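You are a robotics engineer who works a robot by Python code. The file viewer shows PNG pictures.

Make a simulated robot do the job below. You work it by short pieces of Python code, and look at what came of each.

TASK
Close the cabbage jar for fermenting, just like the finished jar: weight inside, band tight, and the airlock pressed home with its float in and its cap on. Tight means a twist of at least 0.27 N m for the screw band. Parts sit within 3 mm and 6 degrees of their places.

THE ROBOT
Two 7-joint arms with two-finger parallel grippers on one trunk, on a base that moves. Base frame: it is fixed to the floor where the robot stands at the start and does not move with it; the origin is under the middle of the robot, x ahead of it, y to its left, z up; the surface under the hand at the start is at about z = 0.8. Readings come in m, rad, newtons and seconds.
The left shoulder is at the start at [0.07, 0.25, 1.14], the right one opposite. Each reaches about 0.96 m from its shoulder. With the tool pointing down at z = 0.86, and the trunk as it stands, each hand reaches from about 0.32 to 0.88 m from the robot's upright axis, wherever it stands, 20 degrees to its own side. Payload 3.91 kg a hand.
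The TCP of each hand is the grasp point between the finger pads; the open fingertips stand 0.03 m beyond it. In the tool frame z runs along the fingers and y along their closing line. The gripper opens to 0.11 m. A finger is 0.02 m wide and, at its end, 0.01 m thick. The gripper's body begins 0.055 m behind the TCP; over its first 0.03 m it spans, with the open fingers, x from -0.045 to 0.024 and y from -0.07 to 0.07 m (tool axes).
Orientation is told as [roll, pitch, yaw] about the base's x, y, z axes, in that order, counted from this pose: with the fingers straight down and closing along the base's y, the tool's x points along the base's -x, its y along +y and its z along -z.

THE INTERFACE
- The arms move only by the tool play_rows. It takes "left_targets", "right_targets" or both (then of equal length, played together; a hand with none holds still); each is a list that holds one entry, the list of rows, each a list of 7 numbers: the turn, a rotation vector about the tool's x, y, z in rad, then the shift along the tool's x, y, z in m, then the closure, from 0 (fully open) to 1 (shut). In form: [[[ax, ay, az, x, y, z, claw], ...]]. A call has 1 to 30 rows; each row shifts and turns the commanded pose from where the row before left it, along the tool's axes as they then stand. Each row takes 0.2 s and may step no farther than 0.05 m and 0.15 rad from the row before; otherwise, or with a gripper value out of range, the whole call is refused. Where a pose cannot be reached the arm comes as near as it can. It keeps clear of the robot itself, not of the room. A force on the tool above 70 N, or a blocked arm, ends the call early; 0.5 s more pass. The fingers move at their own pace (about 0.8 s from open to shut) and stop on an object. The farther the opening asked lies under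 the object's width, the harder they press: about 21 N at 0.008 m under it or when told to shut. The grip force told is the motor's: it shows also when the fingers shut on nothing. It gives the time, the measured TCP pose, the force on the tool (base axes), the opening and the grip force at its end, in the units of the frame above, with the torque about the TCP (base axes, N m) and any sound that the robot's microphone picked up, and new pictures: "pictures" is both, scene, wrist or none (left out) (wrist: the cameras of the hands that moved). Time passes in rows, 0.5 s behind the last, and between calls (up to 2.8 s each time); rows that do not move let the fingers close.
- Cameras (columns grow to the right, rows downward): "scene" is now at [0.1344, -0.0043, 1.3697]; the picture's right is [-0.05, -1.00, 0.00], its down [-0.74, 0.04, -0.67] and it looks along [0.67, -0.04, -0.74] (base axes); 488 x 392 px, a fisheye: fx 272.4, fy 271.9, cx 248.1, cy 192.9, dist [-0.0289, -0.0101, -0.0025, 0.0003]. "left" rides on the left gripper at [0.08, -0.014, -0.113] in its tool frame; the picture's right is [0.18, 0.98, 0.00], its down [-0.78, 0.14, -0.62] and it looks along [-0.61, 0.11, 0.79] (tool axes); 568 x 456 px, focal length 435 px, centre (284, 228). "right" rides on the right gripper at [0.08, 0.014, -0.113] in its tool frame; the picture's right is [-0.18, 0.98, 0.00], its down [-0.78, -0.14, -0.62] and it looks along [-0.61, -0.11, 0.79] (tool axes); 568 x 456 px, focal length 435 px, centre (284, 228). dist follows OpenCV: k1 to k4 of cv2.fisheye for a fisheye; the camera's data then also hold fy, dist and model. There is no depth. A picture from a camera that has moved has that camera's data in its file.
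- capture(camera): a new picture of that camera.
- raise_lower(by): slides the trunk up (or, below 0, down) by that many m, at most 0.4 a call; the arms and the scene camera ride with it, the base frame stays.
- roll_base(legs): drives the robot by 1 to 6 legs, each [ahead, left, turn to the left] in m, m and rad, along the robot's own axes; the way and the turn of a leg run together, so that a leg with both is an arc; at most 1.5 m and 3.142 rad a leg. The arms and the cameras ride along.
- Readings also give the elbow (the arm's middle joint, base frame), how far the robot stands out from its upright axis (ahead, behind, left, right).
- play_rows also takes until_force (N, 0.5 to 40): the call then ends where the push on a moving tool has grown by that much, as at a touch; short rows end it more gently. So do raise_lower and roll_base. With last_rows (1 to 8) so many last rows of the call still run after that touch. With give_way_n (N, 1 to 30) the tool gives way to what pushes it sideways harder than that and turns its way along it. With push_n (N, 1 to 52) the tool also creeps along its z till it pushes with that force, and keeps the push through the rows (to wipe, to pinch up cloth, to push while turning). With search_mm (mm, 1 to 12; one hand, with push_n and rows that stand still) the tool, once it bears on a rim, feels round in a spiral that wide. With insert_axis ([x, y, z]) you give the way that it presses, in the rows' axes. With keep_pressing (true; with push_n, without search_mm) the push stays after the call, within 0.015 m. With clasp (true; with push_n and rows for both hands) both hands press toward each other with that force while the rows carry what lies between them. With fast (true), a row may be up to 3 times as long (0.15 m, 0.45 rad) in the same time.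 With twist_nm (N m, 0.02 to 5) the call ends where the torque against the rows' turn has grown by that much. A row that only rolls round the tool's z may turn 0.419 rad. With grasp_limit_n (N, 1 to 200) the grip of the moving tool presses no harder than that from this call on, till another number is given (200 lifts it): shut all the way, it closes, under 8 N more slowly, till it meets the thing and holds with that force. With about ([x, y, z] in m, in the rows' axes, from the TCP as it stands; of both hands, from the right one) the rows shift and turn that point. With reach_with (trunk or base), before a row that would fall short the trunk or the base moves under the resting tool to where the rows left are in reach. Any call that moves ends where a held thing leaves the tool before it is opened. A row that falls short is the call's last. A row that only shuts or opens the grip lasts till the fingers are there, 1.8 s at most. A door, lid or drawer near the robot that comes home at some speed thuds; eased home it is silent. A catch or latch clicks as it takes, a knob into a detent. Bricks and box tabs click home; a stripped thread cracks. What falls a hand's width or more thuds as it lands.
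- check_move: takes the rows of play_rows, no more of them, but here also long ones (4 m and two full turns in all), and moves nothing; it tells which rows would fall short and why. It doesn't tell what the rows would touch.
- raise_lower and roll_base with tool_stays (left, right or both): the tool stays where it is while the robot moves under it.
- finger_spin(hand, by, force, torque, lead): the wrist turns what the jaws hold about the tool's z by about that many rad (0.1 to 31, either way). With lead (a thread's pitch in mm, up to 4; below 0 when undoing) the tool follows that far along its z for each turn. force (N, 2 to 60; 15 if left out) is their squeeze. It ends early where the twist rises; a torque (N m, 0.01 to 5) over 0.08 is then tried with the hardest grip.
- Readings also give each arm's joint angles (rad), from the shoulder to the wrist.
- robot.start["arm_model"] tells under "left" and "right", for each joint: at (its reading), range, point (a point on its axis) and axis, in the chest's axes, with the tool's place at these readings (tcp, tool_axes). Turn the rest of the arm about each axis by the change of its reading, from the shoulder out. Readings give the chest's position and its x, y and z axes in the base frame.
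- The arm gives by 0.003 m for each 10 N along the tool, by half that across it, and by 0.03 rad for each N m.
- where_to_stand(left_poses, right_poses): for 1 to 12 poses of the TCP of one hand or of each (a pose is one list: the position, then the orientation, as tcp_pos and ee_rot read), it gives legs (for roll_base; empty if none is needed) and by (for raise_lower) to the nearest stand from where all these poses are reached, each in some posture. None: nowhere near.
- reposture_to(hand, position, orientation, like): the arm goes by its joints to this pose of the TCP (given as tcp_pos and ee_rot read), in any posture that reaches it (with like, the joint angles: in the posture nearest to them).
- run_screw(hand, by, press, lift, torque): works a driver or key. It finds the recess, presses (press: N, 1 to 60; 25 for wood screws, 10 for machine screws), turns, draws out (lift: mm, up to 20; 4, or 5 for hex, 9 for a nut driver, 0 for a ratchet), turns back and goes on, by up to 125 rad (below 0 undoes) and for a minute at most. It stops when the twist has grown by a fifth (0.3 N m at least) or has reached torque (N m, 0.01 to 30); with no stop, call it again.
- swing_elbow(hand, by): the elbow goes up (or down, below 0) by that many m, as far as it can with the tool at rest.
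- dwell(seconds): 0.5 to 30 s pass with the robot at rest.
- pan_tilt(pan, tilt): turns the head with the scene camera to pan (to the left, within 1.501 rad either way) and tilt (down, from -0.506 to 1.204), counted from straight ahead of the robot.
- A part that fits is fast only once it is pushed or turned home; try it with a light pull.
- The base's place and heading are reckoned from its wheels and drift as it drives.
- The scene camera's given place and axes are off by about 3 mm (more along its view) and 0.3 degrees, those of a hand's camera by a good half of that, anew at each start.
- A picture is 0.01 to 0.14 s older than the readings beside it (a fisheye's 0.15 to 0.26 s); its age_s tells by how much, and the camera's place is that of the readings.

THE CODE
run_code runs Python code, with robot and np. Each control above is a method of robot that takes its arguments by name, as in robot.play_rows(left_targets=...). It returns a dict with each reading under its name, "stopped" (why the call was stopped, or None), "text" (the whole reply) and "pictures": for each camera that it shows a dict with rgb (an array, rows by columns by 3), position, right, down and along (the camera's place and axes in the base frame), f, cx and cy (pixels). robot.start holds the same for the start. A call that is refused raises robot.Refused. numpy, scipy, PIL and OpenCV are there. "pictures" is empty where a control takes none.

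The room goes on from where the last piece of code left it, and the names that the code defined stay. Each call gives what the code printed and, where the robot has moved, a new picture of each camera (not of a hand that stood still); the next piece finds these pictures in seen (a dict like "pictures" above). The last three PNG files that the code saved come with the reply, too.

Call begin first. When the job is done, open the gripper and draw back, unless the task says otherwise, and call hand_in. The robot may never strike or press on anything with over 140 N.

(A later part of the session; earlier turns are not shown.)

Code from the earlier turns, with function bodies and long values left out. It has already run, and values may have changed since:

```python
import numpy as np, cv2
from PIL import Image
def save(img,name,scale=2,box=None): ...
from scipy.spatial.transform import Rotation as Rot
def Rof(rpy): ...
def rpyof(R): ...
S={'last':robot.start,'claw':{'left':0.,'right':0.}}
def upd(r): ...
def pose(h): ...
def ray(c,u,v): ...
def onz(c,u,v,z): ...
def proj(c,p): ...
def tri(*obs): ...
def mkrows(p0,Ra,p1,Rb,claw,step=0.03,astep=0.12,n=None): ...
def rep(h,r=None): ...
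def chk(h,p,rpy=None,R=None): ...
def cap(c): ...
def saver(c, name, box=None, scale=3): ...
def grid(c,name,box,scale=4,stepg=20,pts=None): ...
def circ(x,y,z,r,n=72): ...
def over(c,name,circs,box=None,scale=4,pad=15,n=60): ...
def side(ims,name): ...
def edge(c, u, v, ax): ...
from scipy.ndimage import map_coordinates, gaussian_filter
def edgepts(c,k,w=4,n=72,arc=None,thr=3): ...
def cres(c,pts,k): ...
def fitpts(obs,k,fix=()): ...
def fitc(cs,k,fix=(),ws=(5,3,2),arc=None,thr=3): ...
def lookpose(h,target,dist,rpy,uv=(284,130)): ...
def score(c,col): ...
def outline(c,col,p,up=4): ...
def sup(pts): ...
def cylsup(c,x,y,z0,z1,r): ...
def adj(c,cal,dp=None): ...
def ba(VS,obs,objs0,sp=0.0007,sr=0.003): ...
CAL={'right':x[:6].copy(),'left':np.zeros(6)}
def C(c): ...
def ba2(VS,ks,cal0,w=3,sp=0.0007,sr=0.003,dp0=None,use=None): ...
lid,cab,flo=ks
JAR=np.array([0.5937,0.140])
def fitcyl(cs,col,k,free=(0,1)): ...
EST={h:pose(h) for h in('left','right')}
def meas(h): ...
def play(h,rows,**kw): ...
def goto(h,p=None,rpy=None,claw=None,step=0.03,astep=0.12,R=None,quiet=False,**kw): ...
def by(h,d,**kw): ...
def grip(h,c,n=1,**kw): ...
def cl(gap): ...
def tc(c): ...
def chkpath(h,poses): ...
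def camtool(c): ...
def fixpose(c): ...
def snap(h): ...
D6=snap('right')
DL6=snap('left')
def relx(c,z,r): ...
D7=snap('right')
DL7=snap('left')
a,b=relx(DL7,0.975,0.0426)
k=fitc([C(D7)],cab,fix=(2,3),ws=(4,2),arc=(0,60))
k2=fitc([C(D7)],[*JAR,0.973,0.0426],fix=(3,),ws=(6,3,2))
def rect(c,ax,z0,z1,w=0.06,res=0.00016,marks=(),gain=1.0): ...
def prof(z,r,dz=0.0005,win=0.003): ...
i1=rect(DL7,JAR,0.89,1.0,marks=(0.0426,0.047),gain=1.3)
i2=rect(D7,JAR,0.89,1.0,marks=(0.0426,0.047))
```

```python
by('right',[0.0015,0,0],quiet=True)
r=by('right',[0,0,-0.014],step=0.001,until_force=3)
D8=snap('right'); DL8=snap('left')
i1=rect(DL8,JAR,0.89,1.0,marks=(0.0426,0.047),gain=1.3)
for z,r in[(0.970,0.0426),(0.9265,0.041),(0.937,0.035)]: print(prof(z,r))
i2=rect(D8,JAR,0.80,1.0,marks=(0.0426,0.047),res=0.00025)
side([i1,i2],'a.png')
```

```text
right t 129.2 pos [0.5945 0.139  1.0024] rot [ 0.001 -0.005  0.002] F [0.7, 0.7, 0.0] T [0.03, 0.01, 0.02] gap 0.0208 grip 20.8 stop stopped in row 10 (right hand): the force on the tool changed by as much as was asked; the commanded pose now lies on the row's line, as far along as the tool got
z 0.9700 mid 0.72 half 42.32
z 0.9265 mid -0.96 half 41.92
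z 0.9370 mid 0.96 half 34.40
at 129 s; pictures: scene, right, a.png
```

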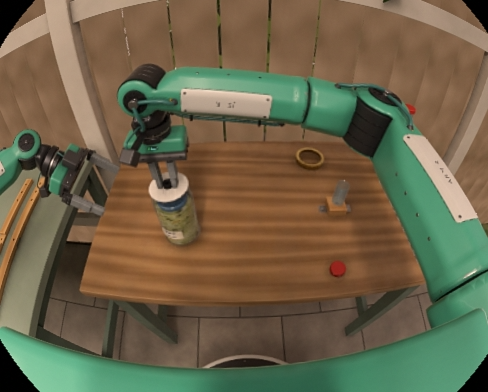

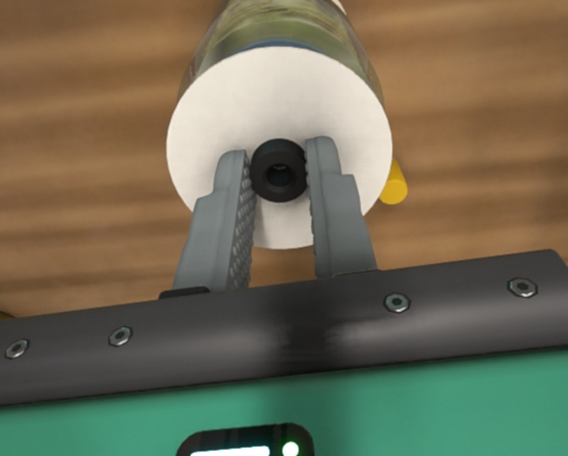

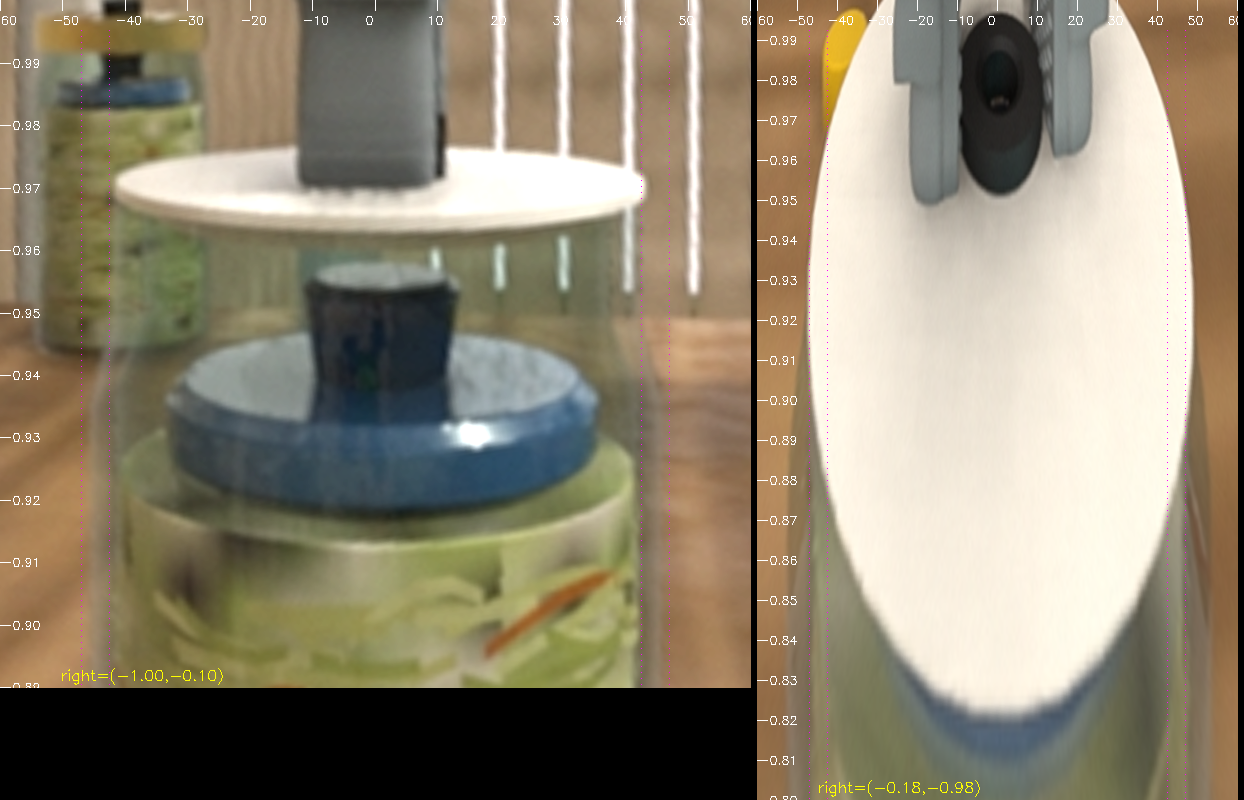

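```python
grip('right',cl(0.034))
by('right',[0,0,0.04],step=0.01)
D9=snap('right'); DL9=snap('left')
i1=rect(DL9,JAR,0.92,1.0,marks=(0.0426,0.047),gain=1.1,res=0.00012)
for z,r in[(0.970,0.0426),(0.937,0.035),(0.98,0.0105)]: print(prof(z,r))
Image.fromarray(i1).save('a.png')
k2=fitc([C(D9)],[*JAR,0.969,0.0426],fix=(3,),ws=(6,3,2))
goto('right',[0.62,-0.05,1.06],[0,0,0],claw=0,step=0.04)
goto('right',[0.80,-0.24,0.97],[0,0,0],step=0.04); B2=snap('right')
bd=fitc([C(B2)],[0.858,-0.24,0.817,0.0465],fix=(2,),ws=(12,6,3),arc=(80,180))
over(C(B2),'b.png',[bd,(bd[0],bd[1],bd[2],0.038)])
```

```text
right t 129.7 pos [0.5946 0.1391 1.0024] rot [ 0.    -0.004  0.002] F [-0.4, 0.2, 0.1] T [-0.03, 0.02, -0.04] gap 0.0341 grip 0.1 stop None
   >> left_mean force: [-0.46, -0.05, -0.09]
   >> right_mean force: [0.03, -0.17, 0.4]
right t 131.1 pos [0.5951 0.1397 1.0426] rot [ 0.001 -0.004  0.002] F [-0.7, 0.3, -0.4] T [0.01, 0.02, 0.01] gap 0.0341 grip 0.0 stop None
z 0.9700 mid 0.60 half 42.24
z 0.9370 mid 0.96 half 34.44
z 0.9800 mid 0.54 half 10.62
fit [0.5957 0.1398 0.9676 0.0426] med px 0.27 [66]
right t 132.6 pos [ 0.6192 -0.0462  1.058 ] rot [ 0.     0.005 -0.005] F [0.0, -1.2, -0.6] T [0.01, 0.03, 0.01] gap 0.1098 grip 0.0 stop None
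right t 134.5 pos [ 0.8    -0.243   0.9709] rot [-0.002  0.004 -0.003] F [1.3, -0.4, 0.8] T [0.01, 0.03, -0.02] gap 0.1098 grip 0.0 stop None
fit [ 0.85   -0.2397  0.817   0.0447] med px 0.01 [40]
at 135 s; pictures: scene, right, a.png, b.png
```

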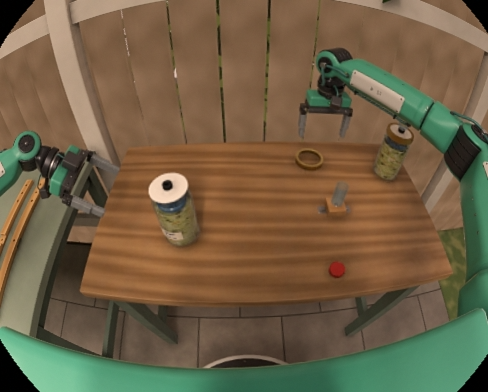

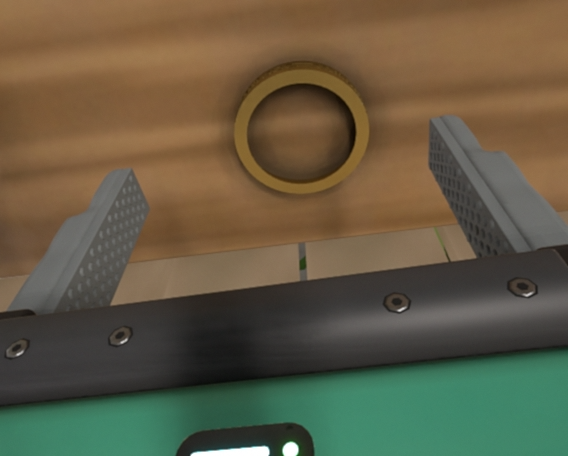

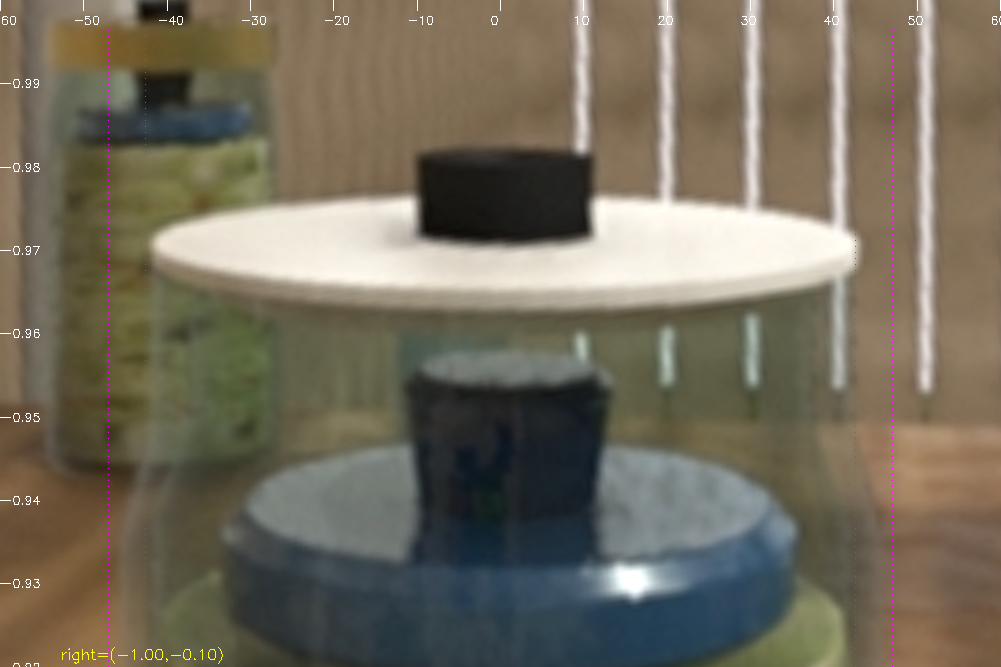

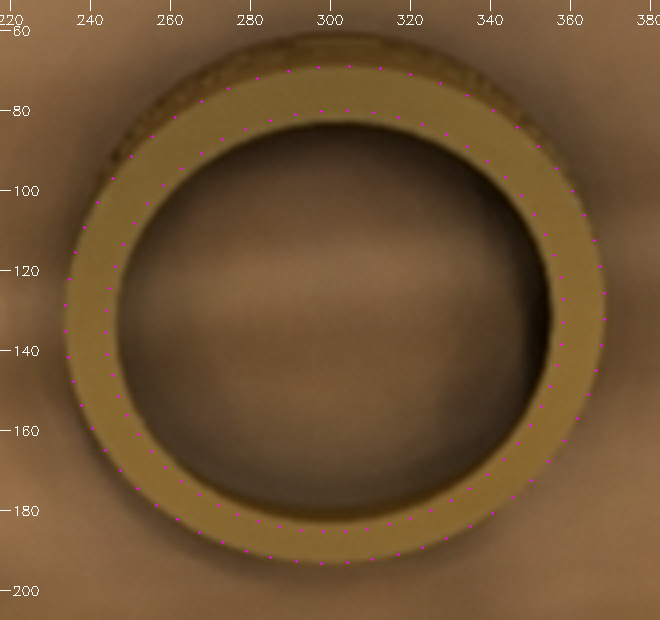

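```python
goto('right',[0.850,-0.2397,0.88],[0,0,0],step=0.02); B3=snap('right')
bd=fitc([C(B2),C(B3)],bd,ws=(6,3,2))
bi=fitc([C(B2),C(B3)],[*bd[:3],0.036],ws=(4,2),arc=(0,100))
r=goto('right',[bd[0],bd[1],0.845],[0,0,0],step=0.008,until_force=3)
r=goto('right',[bd[0],bd[1],0.825],[0,0,0],step=0.0015,until_force=3)
B4=snap('right')
kb=fitc([tc(B4)],[0,0,-0.016,bd[3]],fix=(3,),ws=(10,5,2))
over(tc(B4),'a.png',[kb,(*kb[:3],bi[3])],scale=3)
```

```text
right t 136.2 pos [ 0.8501 -0.242   0.8822] rot [-0.002  0.004 -0.003] F [0.6, 0.3, 0.1] T [0.02, 0.0, -0.02] gap 0.1098 grip 0.0 stop None
fit [ 0.8543 -0.2402  0.8092  0.0463] med px 0.41 [72, 72]
fit [ 0.8551 -0.2404  0.8074  0.0379] med px 0.19 [40, 40]
right t 138.0 pos [ 0.8549 -0.2394  0.8436] rot [-0.002  0.004 -0.003] F [-0.8, -0.1, 0.3] T [0.01, -0.01, -0.02] gap 0.1098 grip 0.1 stop None
right t 141.3 pos [ 0.8547 -0.2413  0.8302] rot [-0.003  0.    -0.004] F [0.4, 0.5, 0.6] T [-0.02, 0.01, -0.01] gap 0.1098 grip 0.3 stop stopped in row 14 (right hand): the force on the tool changed by as much as was asked; the commanded pose now lies on the row's line, as far along as the tool got
fit [-0.0017  0.0017 -0.0187  0.0463] med px 0.17 [72]
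at 141 s; pictures: scene, right, a.png
```

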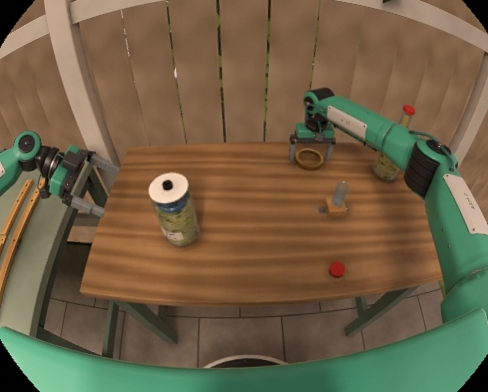

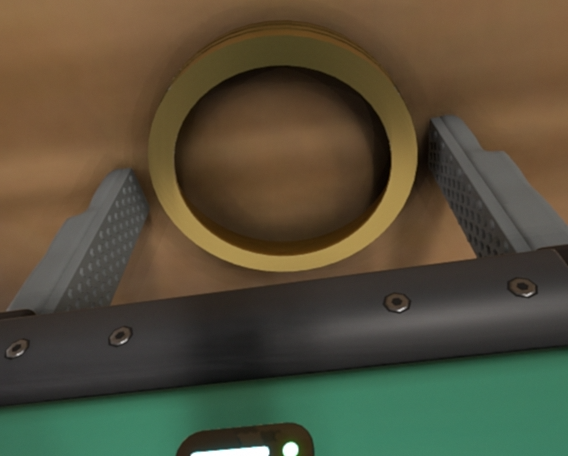

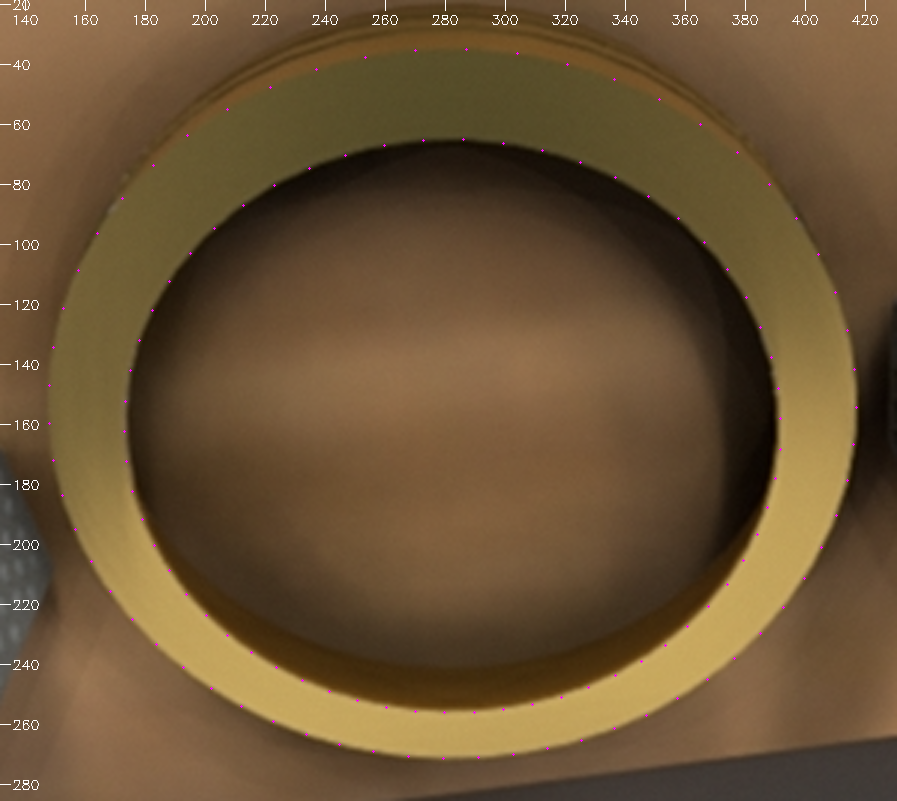

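```python
by('right',[-0.0025,0.0016,0.0012],quiet=True)
grip('right',cl(0.098))
grip('right',cl(0.075))
B5=snap('right')
for R_ in (0.0463,0.0455): kb=fitc([tc(B5)],[0,0,-0.018,R_],fix=(3,),ws=(10,5,2))
over(tc(B5),'a.png',[kb],scale=3,pad=50)
```

```text
right t 142.3 pos [ 0.8522 -0.2398  0.8307] rot [-0.004  0.002  0.004] F [-0.1, 0.4, 0.5] T [0.0, -0.02, -0.01] gap 0.0979 grip 0.1 stop None
   >> left_mean force: [0.04, -0.01, -0.4]
   >> right_mean force: [-0.03, -0.52, -0.05]
right t 143.5 pos [ 0.8516 -0.2392  0.8306] rot [0.002 0.002 0.006] F [-0.4, 0.4, -0.7] T [0.02, 0.02, -0.04] gap 0.0889 grip 21.5 stop None
   >> left_mean force: [0.09, -0.13, 0.24]
   >> right_mean force: [0.1, 0.1, 0.11]
fit [-0.0002 -0.0005 -0.018   0.0463] med px 0.56 [69]
fit [ 0.0002 -0.0003 -0.0174  0.0455] med px 0.22 [72]
at 144 s; pictures: scene, right, a.png
```

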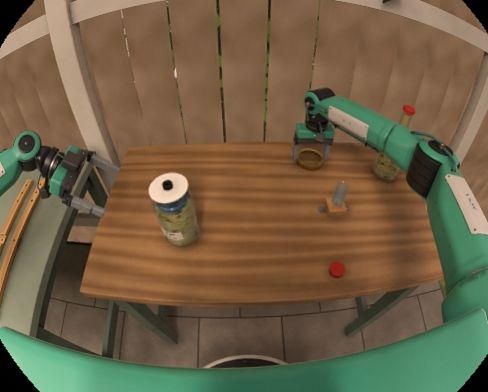

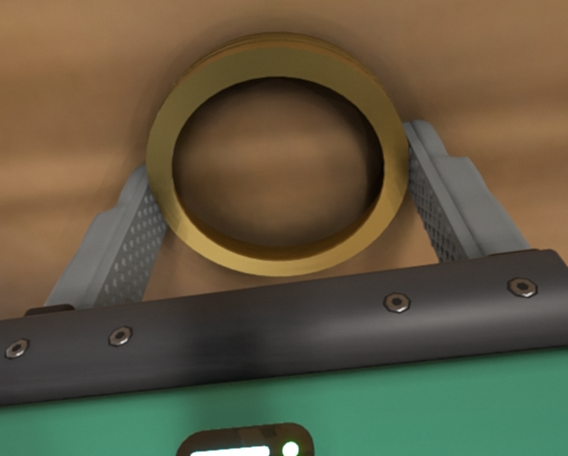

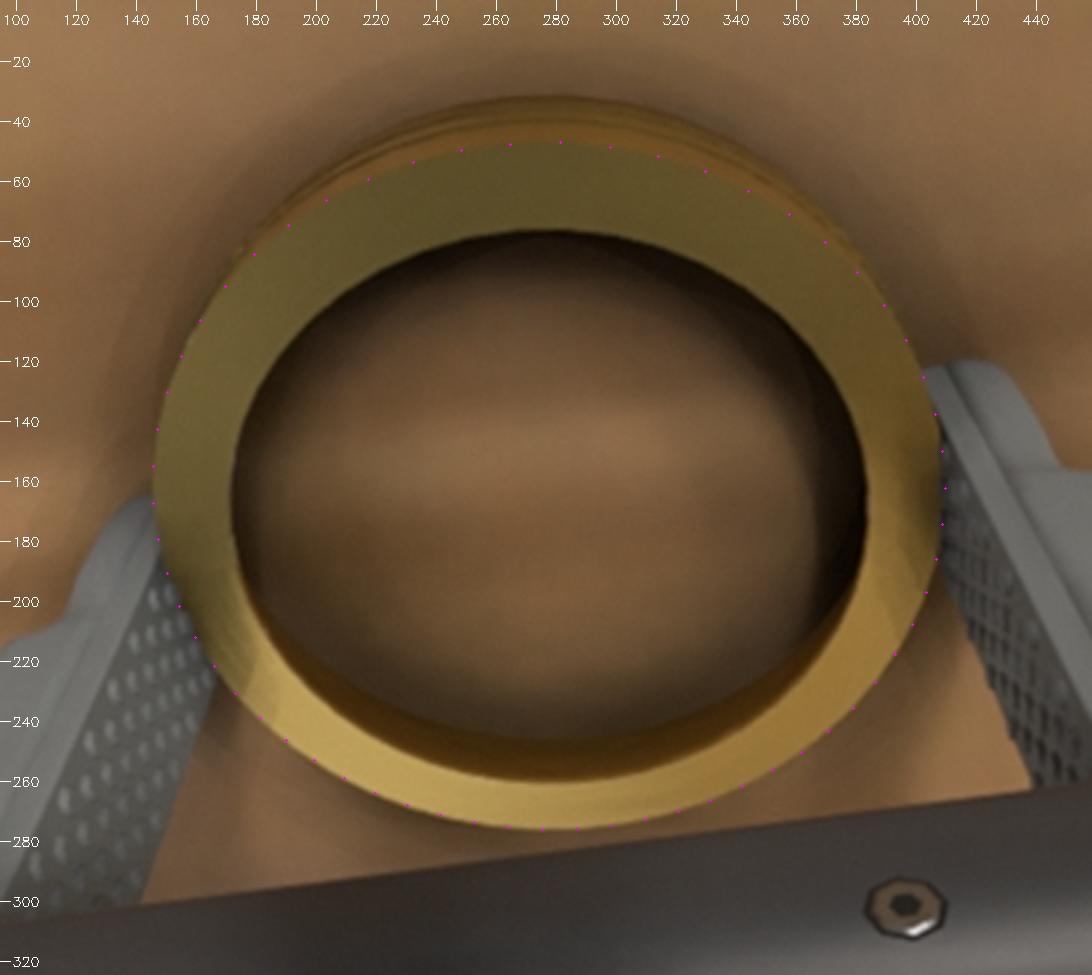

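```python
by('right',[0,0,0.02],step=0.007)
goto('right',[0.84,-0.23,0.95],[0,0,0],step=0.025,quiet=True)
goto('right',[0.72,-0.08,1.05],[0,0,0],step=0.03,quiet=True)
goto('right',[JAR[0],JAR[1],1.05],[0,0,0],step=0.025); B6=snap('right')
goto('right',[JAR[0]+0.001,JAR[1],1.012],[0,0,0],step=0.006,until_force=3)
B7=snap('right'); BL7=snap('left')
for R_ in (0.045,): kb=fitc([tc(B7)],[0,0,-0.016,R_],fix=(3,),ws=(10,5,3,2,2))
i1=rect(BL7,JAR,0.92,1.01,marks=(0.0426,0.045),gain=1.1,res=0.00012)
for z,r in[(0.970,0.0426),(0.937,0.035),(0.985,0.045),(0.99,0.045),(0.994,0.045)]: print(prof(z,r))
Image.fromarray(i1).save('a.png')
```

```text
right t 144.6 pos [ 0.8525 -0.2389  0.851 ] rot [0.002 0.002 0.004] F [-0.3, 0.0, -0.6] T [0.02, -0.01, -0.02] gap 0.0889 grip 21.1 stop None
right t 150.9 pos [0.5938 0.1402 1.0486] rot [ 0.006 -0.001  0.004] F [-0.2, 0.4, -0.5] T [0.01, 0.02, -0.01] gap 0.0889 grip 20.8 stop None
right t 152.8 pos [0.5947 0.1393 1.0116] rot [ 0.006 -0.001  0.004] F [0.6, 0.4, -0.6] T [0.01, -0.04, -0.04] gap 0.0889 grip 21.4 stop None
fit [-0.0006 -0.0001 -0.0161  0.045 ] med px 0.23 [72]
z 0.9700 mid 0.84 half 42.36
z 0.9370 mid 0.90 half 34.38
z 0.9850 mid 2.04 half 45.60
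z 0.9900 mid 1.80 half 45.96
z 0.9940 mid 2.04 half 45.12
at 153 s; pictures: scene, right, a.png
```

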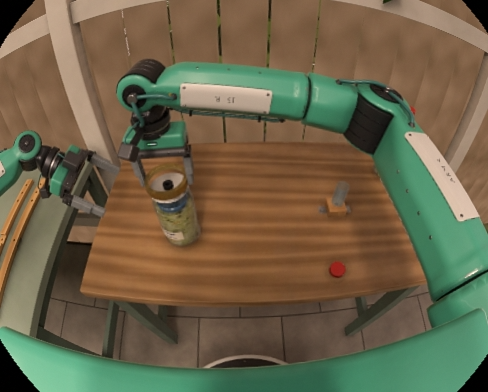

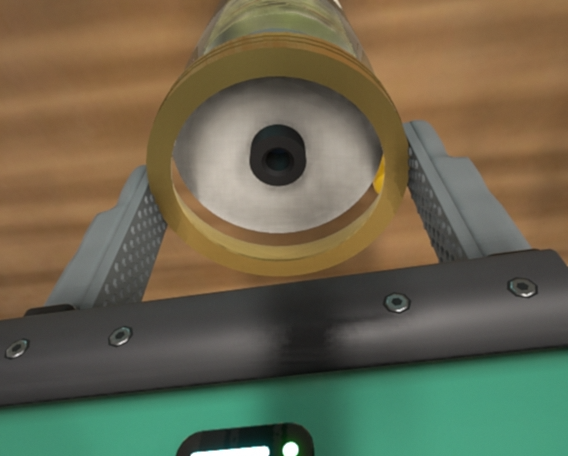

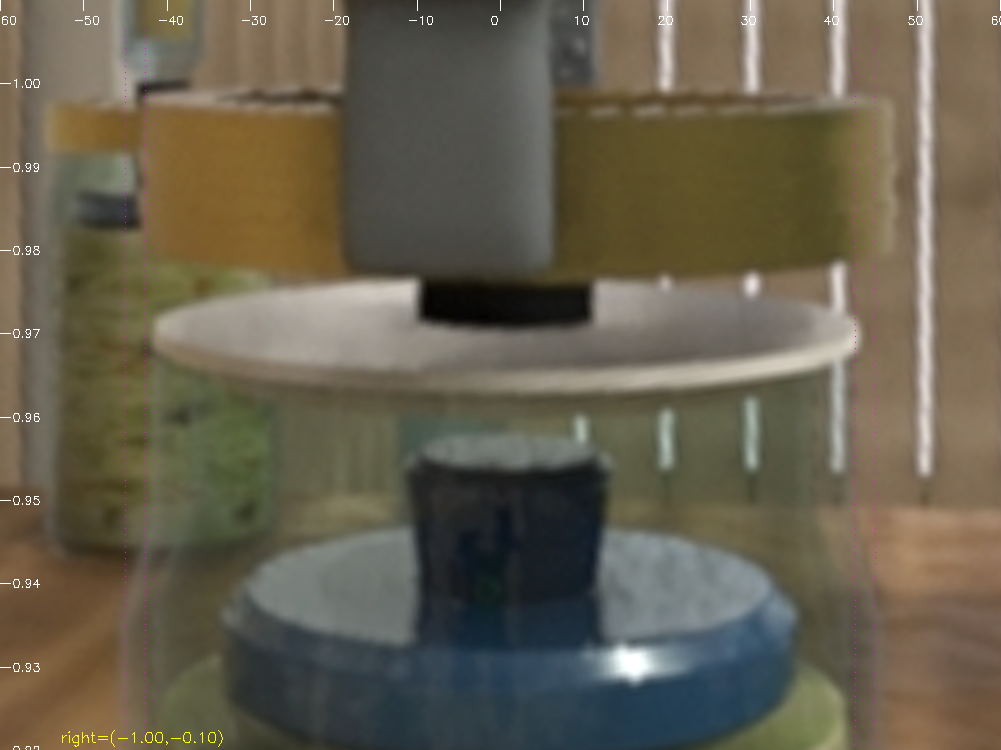

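```python
print(EST['right'][0],rpyof(EST['right'][1]))
by('right',[0.0013,0,-0.006],step=0.002,until_force=2.5)
B8=snap('right'); BL8=snap('left')
kb=fitc([tc(B8)],[0,0,-0.016,0.045],fix=(3,),ws=(5,3,2,2))
kl=fitc([tc(B8)],[0,0,-0.036,0.0423],fix=(2,3),ws=(6,3,2,2),arc=(125,180))
kg=fitc([tc(B8)],[0,0,-0.025,0.0104],fix=(3,),ws=(6,3,2,2),arc=(70,180))
i1=rect(BL8,JAR,0.92,1.01,marks=(0.0426,0.045),gain=1.1,res=0.00014)
for z,r in[(0.970,0.0426),(0.937,0.035),(0.978,0.045),(0.982,0.045),(0.986,0.045)]: print(prof(z,r))
side([i1,over(tc(B8),None,[kb,kl,kg],scale=3,pad=10)],'a.png')
```

```text
[0.5947 0.1398 1.0119] [ 0.0018 -0.0003  0.0012]
right t 154.0 pos [0.5969 0.1391 1.0062] rot [ 0.006 -0.001  0.004] F [0.0, 1.0, -0.3] T [0.01, 0.01, 0.03] gap 0.0889 grip 21.3 stop None
fit [-0.0006 -0.0001 -0.016   0.045 ] med px 0.24 [72]
fit [-0.002   0.0001 -0.036   0.0423] med px 0.03 [22]
fit [-0.0037  0.0007 -0.0224  0.0104] med px 0.01 [44]
z 0.9700 mid 0.62 half 42.56
z 0.9370 mid 0.90 half 34.44
z 0.9780 mid -0.64 half 45.08
z 0.9820 mid 0.62 half 45.08
z 0.9860 mid 0.34 half 45.22
at 154 s; pictures: scene, right, a.png
```

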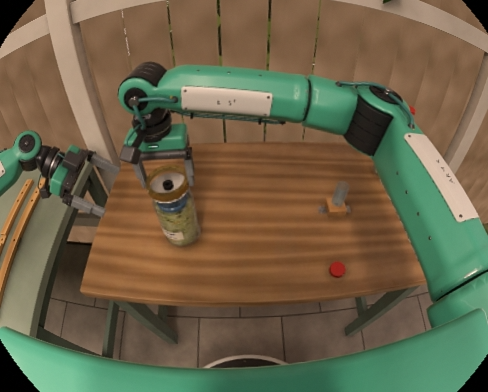

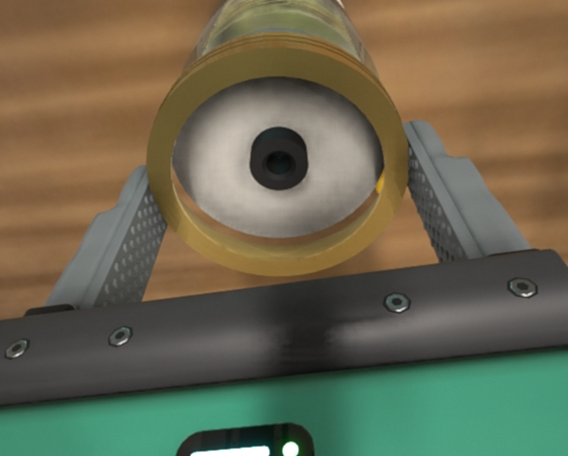

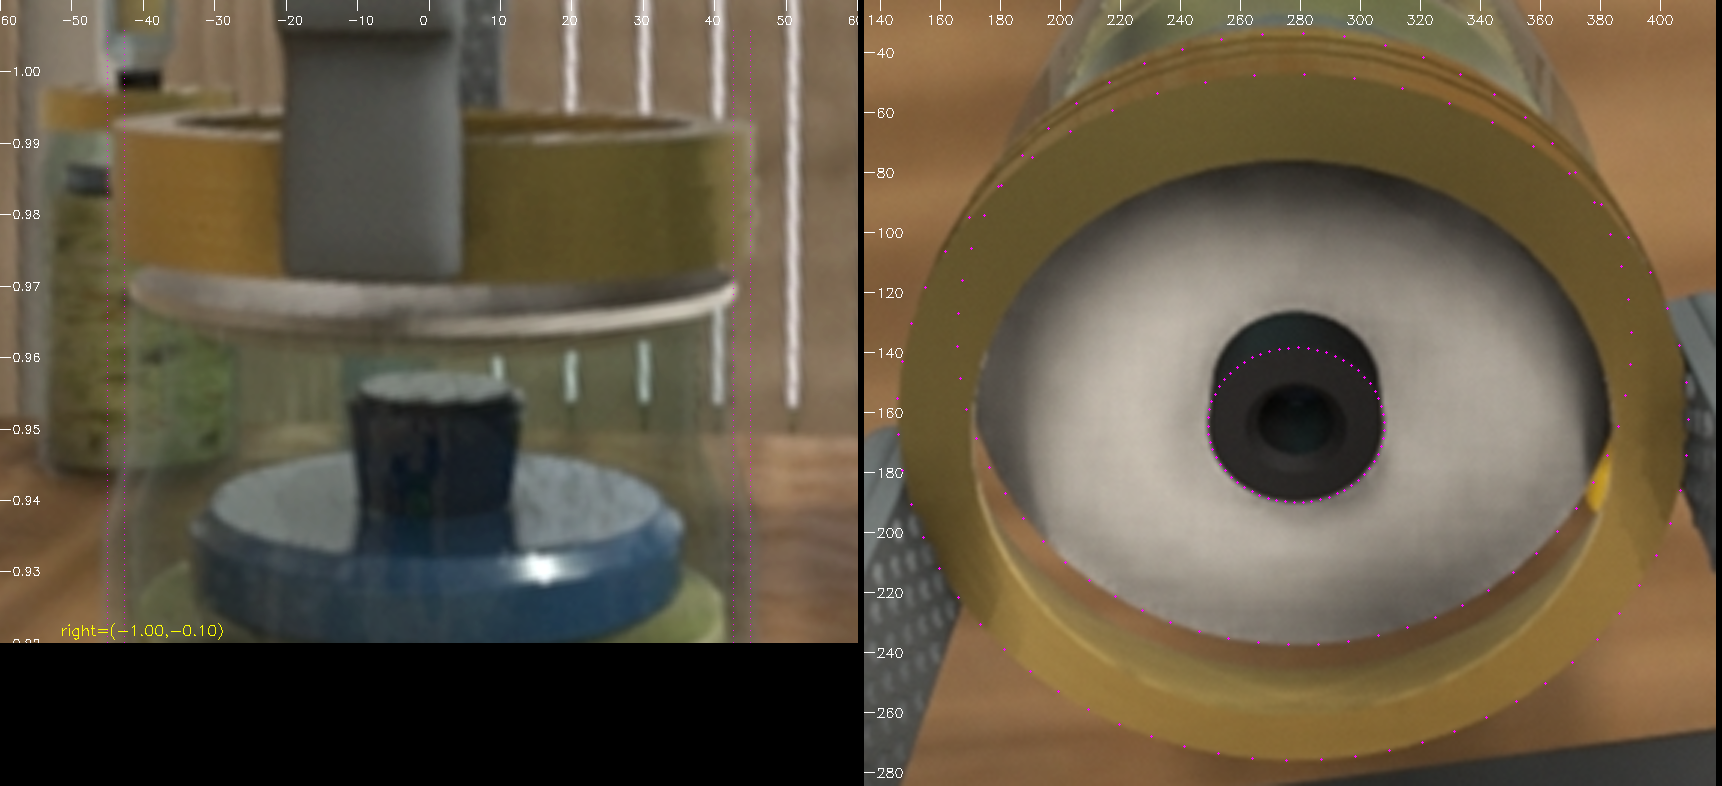

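```python
r=by('right',[0,0,-0.023],step=0.001,until_force=3)
B9=snap('right'); BL9=snap('left')
kb=fitc([tc(B9)],[0,0,-0.016,0.045],fix=(3,),ws=(5,3,2,2))
i1=rect(BL9,JAR,0.92,1.01,marks=(0.0426,0.045),gain=1.1,res=0.00014)
for z,r_ in[(0.937,0.035),(0.97,0.045),(0.975,0.045)]: print(prof(z,r_))
side([i1,over(tc(B9),None,[kb],scale=3,pad=10)],'a.png')
```

```text
right t 157.4 pos [0.5961 0.1397 0.9935] rot [0.001 0.002 0.002] F [1.8, 0.2, 0.3] T [-0.08, 0.06, -0.02] gap 0.0889 grip 20.7 stop stopped in row 15 (right hand): the force on the tool changed by as much as was asked; the commanded pose now lies on the row's line, as far along as the tool got
fit [-0.0006 -0.0001 -0.0161  0.045 ] med px 0.24 [71]
z 0.9370 mid 0.76 half 34.44
z 0.9700 mid -0.78 half 45.22
z 0.9750 mid 0.27 half 45.29
at 157 s; pictures: scene, right, a.png
```

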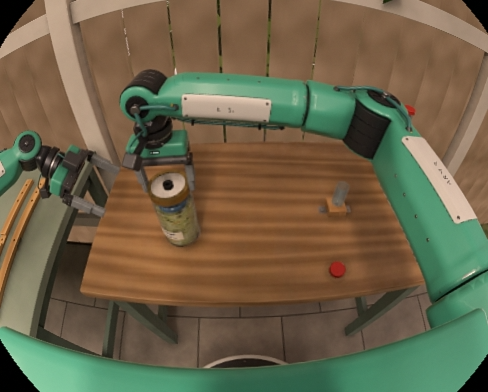

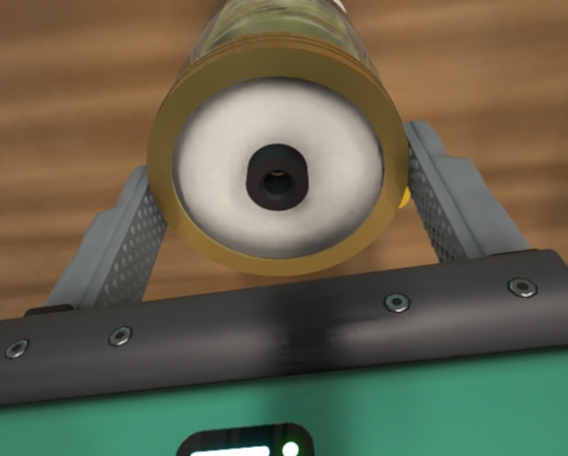

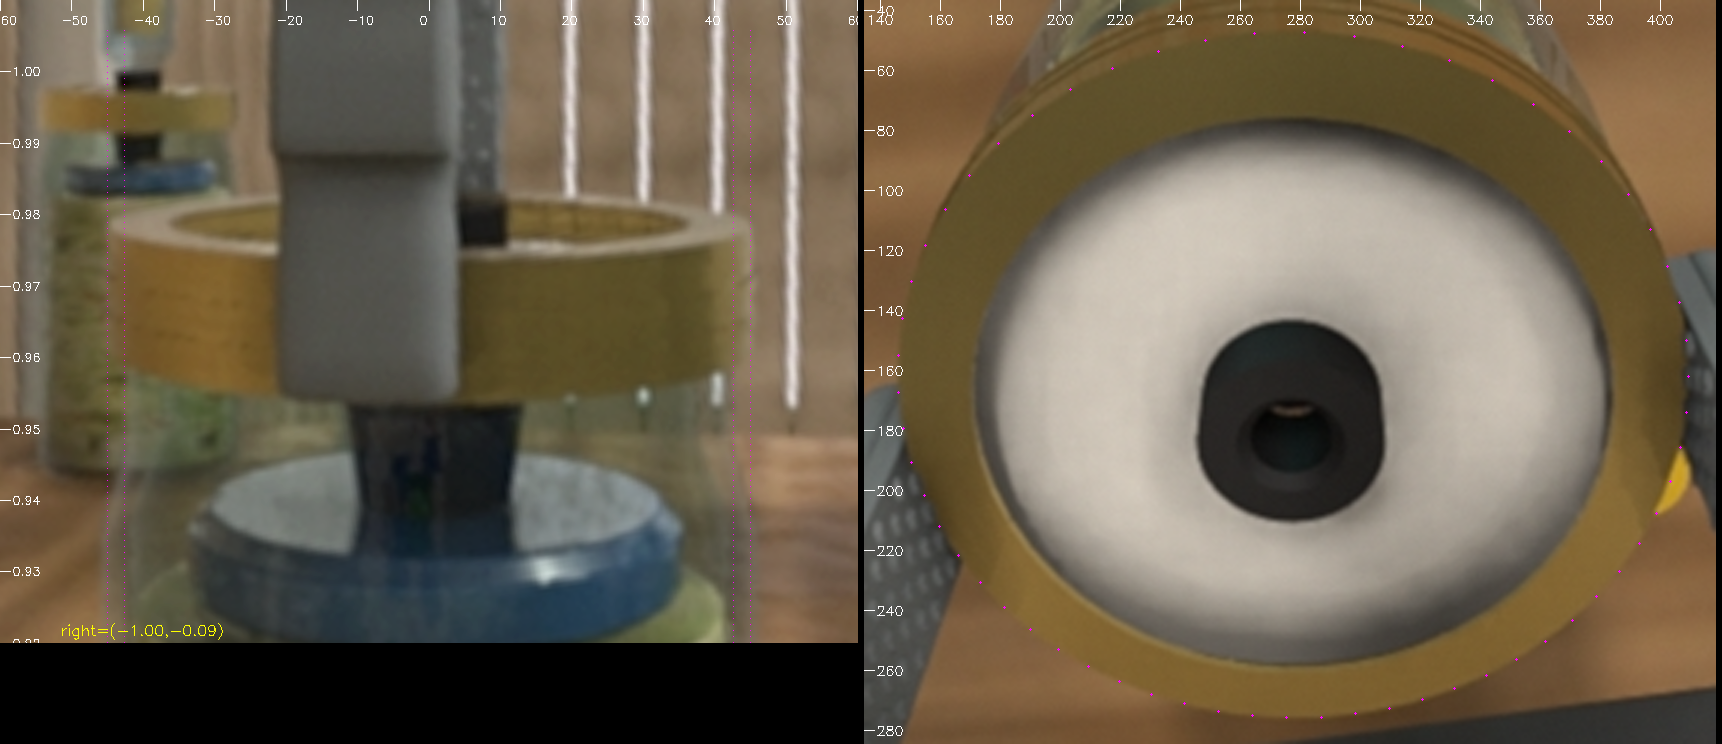

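```python
CAL['right'][:3]+=np.array([0.0015,0.0003,-0.0026])
kb=fitc([tc(B9)],[-0.002,0,-0.013,0.045],fix=(3,),ws=(5,3,2,2))
rows=[[0,0,0.1,0,0,0,S['claw']['right']]]*12
r=play('right',rows,push_n=4,twist_nm=0.1,about=[0.0024,0,0.02]); rep('right'); print(r['text'])
EST['right']=meas('right')
B10=snap('right'); BL10=snap('left')
i1=rect(BL10,JAR,0.89,1.01,marks=(0.0426,0.045),gain=1.1,res=0.00016)
i0=rect(BL9,JAR,0.89,1.01,marks=(0.0426,0.045),gain=1.1,res=0.00016)
side([i0,i1],'a.png')
```

```text
fit [-0.0021  0.0002 -0.0135  0.045 ] med px 0.24 [71]
right t 161.1 pos [0.5939 0.1381 0.9922] rot [ 0.    -0.004 -1.198] F [2.2, -2.3, 2.3] T [-0.08, 0.12, 0.07] gap 0.0889 grip 20.6 stop None
clock: 161.1
left_tcp_pos: [0.5807, 0.2891, 0.9996]
left_ee_rot: [0.0, -0.9, -1.568]
left_wrist_force: [0.6, 0.6, 0.5]
left_wrist_torque: [0.01, 0.02, 0.02]
left_finger_gap: 0.1102
left_grip_force: 0.1
left_joint angles: [1.609, 1.311, -1.676, 1.922, 2.382, -1.056, -1.216]
left_elbow: [0.2615, 0.6294, 1.1457]
right_tcp_pos: [0.5939, 0.1381, 0.9922]
right_ee_rot: [0.0, -0.004, -1.198]
right_wrist_force: [2.2, -2.3, 2.3]
right_wrist_torque: [-0.08, 0.12, 0.07]
right_finger_gap: 0.0889
right_grip_force: 20.6
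right_joint angles: [1.606, 0.0, -1.503, 1.487, -1.548, 1.644, -0.454]
right_elbow: [0.5388, -0.2316, 1.1556]
right joints allow a turn about the tool's z of: [3.491, -2.443]
trunk travel left (down, up): [-0.578, 0.362]
robot x, y, heading: [0.0711, -0.0056, -0.0]
stands out: [0.585, 0.29, 0.707, 0.308]
chest position: [0.0741, 0.0006, 1.1425]
chest axes: [[1.0, 0.0001, -0.0039], [-0.0001, 1.0, -0.0017], [0.0039, 0.0017, 1.0]]
head pan, tilt: [-0.054, 0.829]
at 161 s; pictures: scene, right, a.png
```

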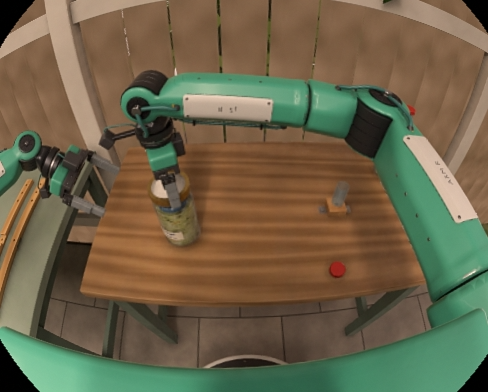

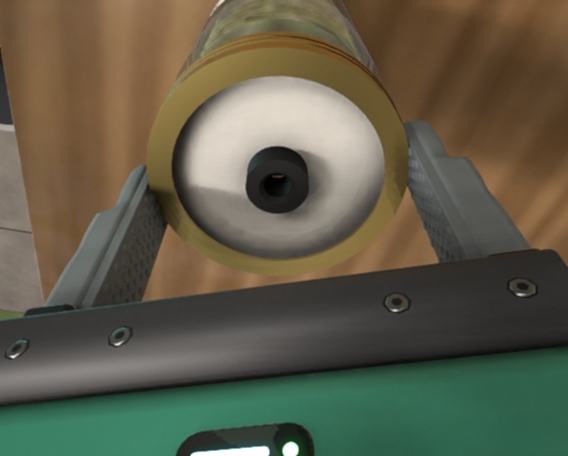

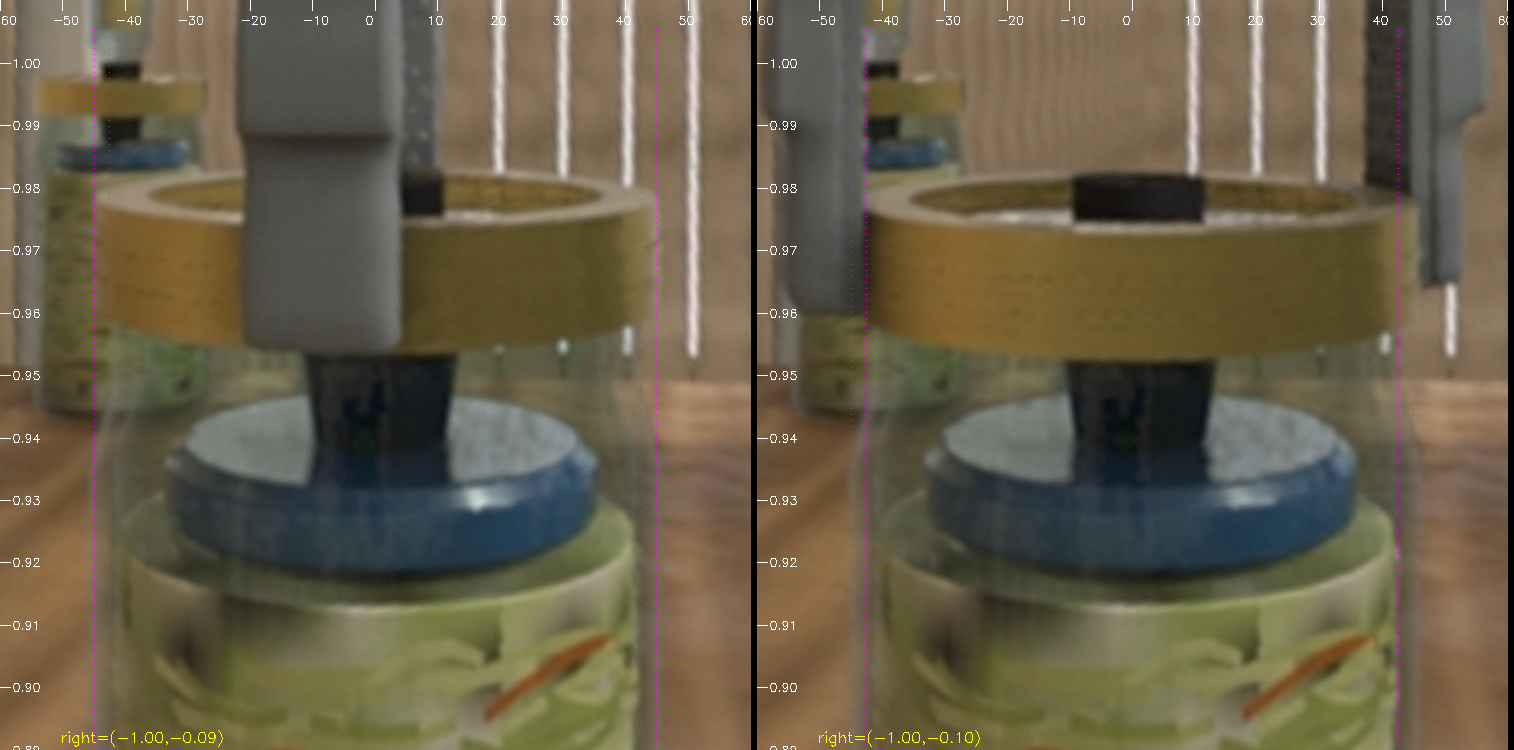

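```python
grip('right',0.0)
by('right',[0,0,0.04],step=0.015)
YL=-1.35; dL=np.array([np.cos(YL),np.sin(YL),0]); GL=np.array([*JAR,0.878]); rpyL=[0,-1.53,YL]
chkpath('left',[(GL-0.15*dL+[0,0,0.05],[0,-1.3,YL]),(GL-0.13*dL,rpyL),(GL,rpyL)])
goto('left',GL-0.15*dL+[0,0,0.05],[0,-1.3,YL],step=0.02,astep=0.1)
print(S['last']['left_joint angles'],S['last']['left_elbow'])
```

```text
right t 161.7 pos [0.593  0.1368 0.991 ] rot [ 0.004  0.001 -1.201] F [0.9, -0.4, -0.3] T [-0.01, 0.0, 0.05] gap 0.1099 grip 0.0 stop None
   >> left_mean force: [0.16, -0.01, -0.14]
   >> right_mean force: [0.69, -0.41, 1.01]
right t 162.7 pos [0.5933 0.137  1.0322] rot [ 0.004  0.001 -1.201] F [-0.1, 0.2, 0.3] T [0.01, 0.0, -0.03] gap 0.1099 grip 0.1 stop None
every row is in reach
left t 164.3 pos [0.5622 0.2852 0.9277] rot [-0.017 -1.303 -1.332] F [-0.8, 0.1, 0.2] T [0.02, -0.02, -0.02] gap 0.1102 grip 0.1 stop None
[1.126, 1.405, -1.52, 1.962, 2.878, -0.726, -1.765] [0.2183, 0.6395, 1.1062]
at 164 s; pictures: scene, right, left
```

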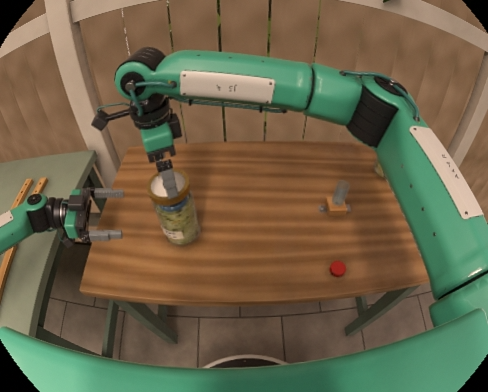

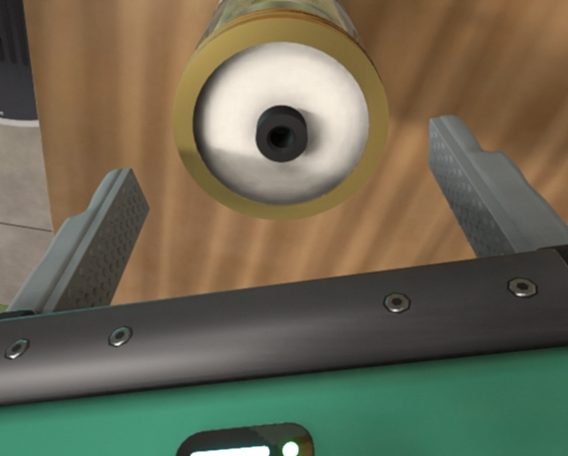

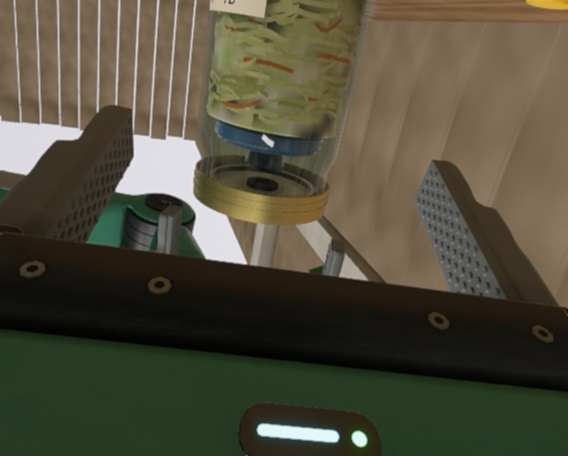

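```python
def chkR(h,poses):
    p0,Ra=EST[h]; rows=[]
    for p,Rb in poses:
        rows+=mkrows(p0,Ra,np.array(p,float),Rb,S['claw'][h],n=1); p0,Ra=np.array(p,float),Rb
    print(robot.check_move(**{h+'_targets':[rows]})['text'])
def rz(a): return Rot.from_rotvec([0,0,a]).as_matrix()
p,R=EST['left']
for YL,pt in [(-1.35,-1.53),(-1.2,-1.53),(-1.0,-1.53),(-1.35,-1.45)]:
    dL=np.array([np.cos(YL),np.sin(YL),0]); RG=Rof([0,pt,YL])@rz(np.pi)
    print(YL,pt); chkR('left',[(p,R@rz(-1.57)),(p,R@rz(-3.14)),(GL-0.13*dL,RG),(GL,RG)])
print(S['last']['text'])
```

```text
-1.35 -1.53
every row is in reach
-1.2 -1.53
every row is in reach
-1.0 -1.53
every row is in reach
-1.35 -1.45
every row is in reach
clock: 164.3
left_tcp_pos: [0.5622, 0.2852, 0.9277]
left_ee_rot: [-0.017, -1.303, -1.332]
left_wrist_force: [-0.8, 0.1, 0.2]
left_wrist_torque: [0.02, -0.02, -0.02]
left_finger_gap: 0.1102
left_grip_force: 0.1
left_joint angles: [1.126, 1.405, -1.52, 1.962, 2.878, -0.726, -1.765]
left_elbow: [0.2183, 0.6395, 1.1062]
right_tcp_pos: [0.5933, 0.1371, 1.0322]
right_ee_rot: [0.004, 0.001, -1.201]
right_wrist_force: [0.3, -0.9, -0.1]
right_wrist_torque: [0.01, -0.01, -0.02]
right_finger_gap: 0.1099
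right_grip_force: 0.0
right_joint angles: [1.658, 0.0, -1.456, 1.477, -1.499, 1.688, -0.457]
right_elbow: [0.5359, -0.2307, 1.1779]
left joints allow a turn about the tool's z of: [1.396, -4.712]
trunk travel left (down, up): [-0.578, 0.362]
robot x, y, heading: [0.0711, -0.0056, -0.0]
stands out: [0.593, 0.29, 0.715, 0.307]
chest position: [0.0742, 0.0021, 1.1398]
chest axes: [[1.0, 0.0001, -0.0036], [-0.0002, 1.0, -0.0021], [0.0036, 0.0021, 1.0]]
head pan, tilt: [-0.054, 0.829]
at 164 s; pictures: scene
```

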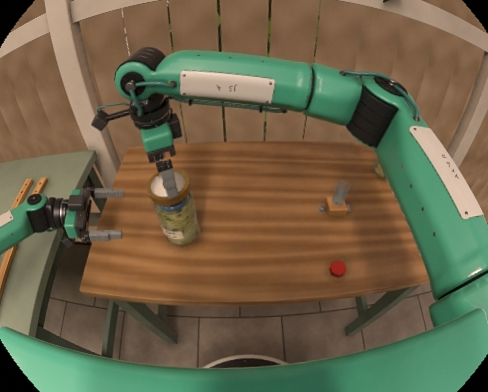

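```python
p,R=EST['left']
goto('left',p+[0,0,0.01],R=R@rz(-1.57),astep=0.14,quiet=True)
goto('left',p+[0,0,0.01],R=R@rz(-3.14),astep=0.14)
YL=-1.3; dL=np.array([np.cos(YL),np.sin(YL),0]); RG=Rof([0,-1.53,YL])@rz(np.pi)
goto('left',GL-0.13*dL,R=RG,step=0.012,astep=0.06,until_force=5)
print(S['last']['left_joint angles'],S['last']['left_elbow'])
G1=snap('left'); print(G1['position'])
Image.fromarray(rect(G1,JAR,0.79,0.96,marks=(0.0455,),res=0.0002)).save('a.png')
for z in(0.83,0.86,0.89,0.91): print(prof(z,0.0455))
```

```text
left t 170.0 pos [0.5616 0.2857 0.9371] rot [0.01  1.302 1.801] F [-0.8, -0.5, -0.6] T [0.0, 0.0, 0.01] gap 0.1102 grip 0.1 stop None
left t 173.1 pos [0.5583 0.2645 0.8778] rot [-0.027  1.529  1.814] F [-0.7, -0.5, 0.2] T [-0.03, -0.01, 0.01] gap 0.1102 grip 0.1 stop None
[0.246, 1.197, -0.688, 1.885, 2.864, -0.766, 1.234] [0.1932, 0.6202, 0.9919]
[0.5422 0.3731 0.9625]
z 0.8300 mid 1.00 half 44.20
z 0.8600 mid 2.40 half 45.00
z 0.8900 mid -1.00 half 43.60
z 0.9100 mid -0.70 half 47.70
at 173 s; pictures: scene, left, a.png
```

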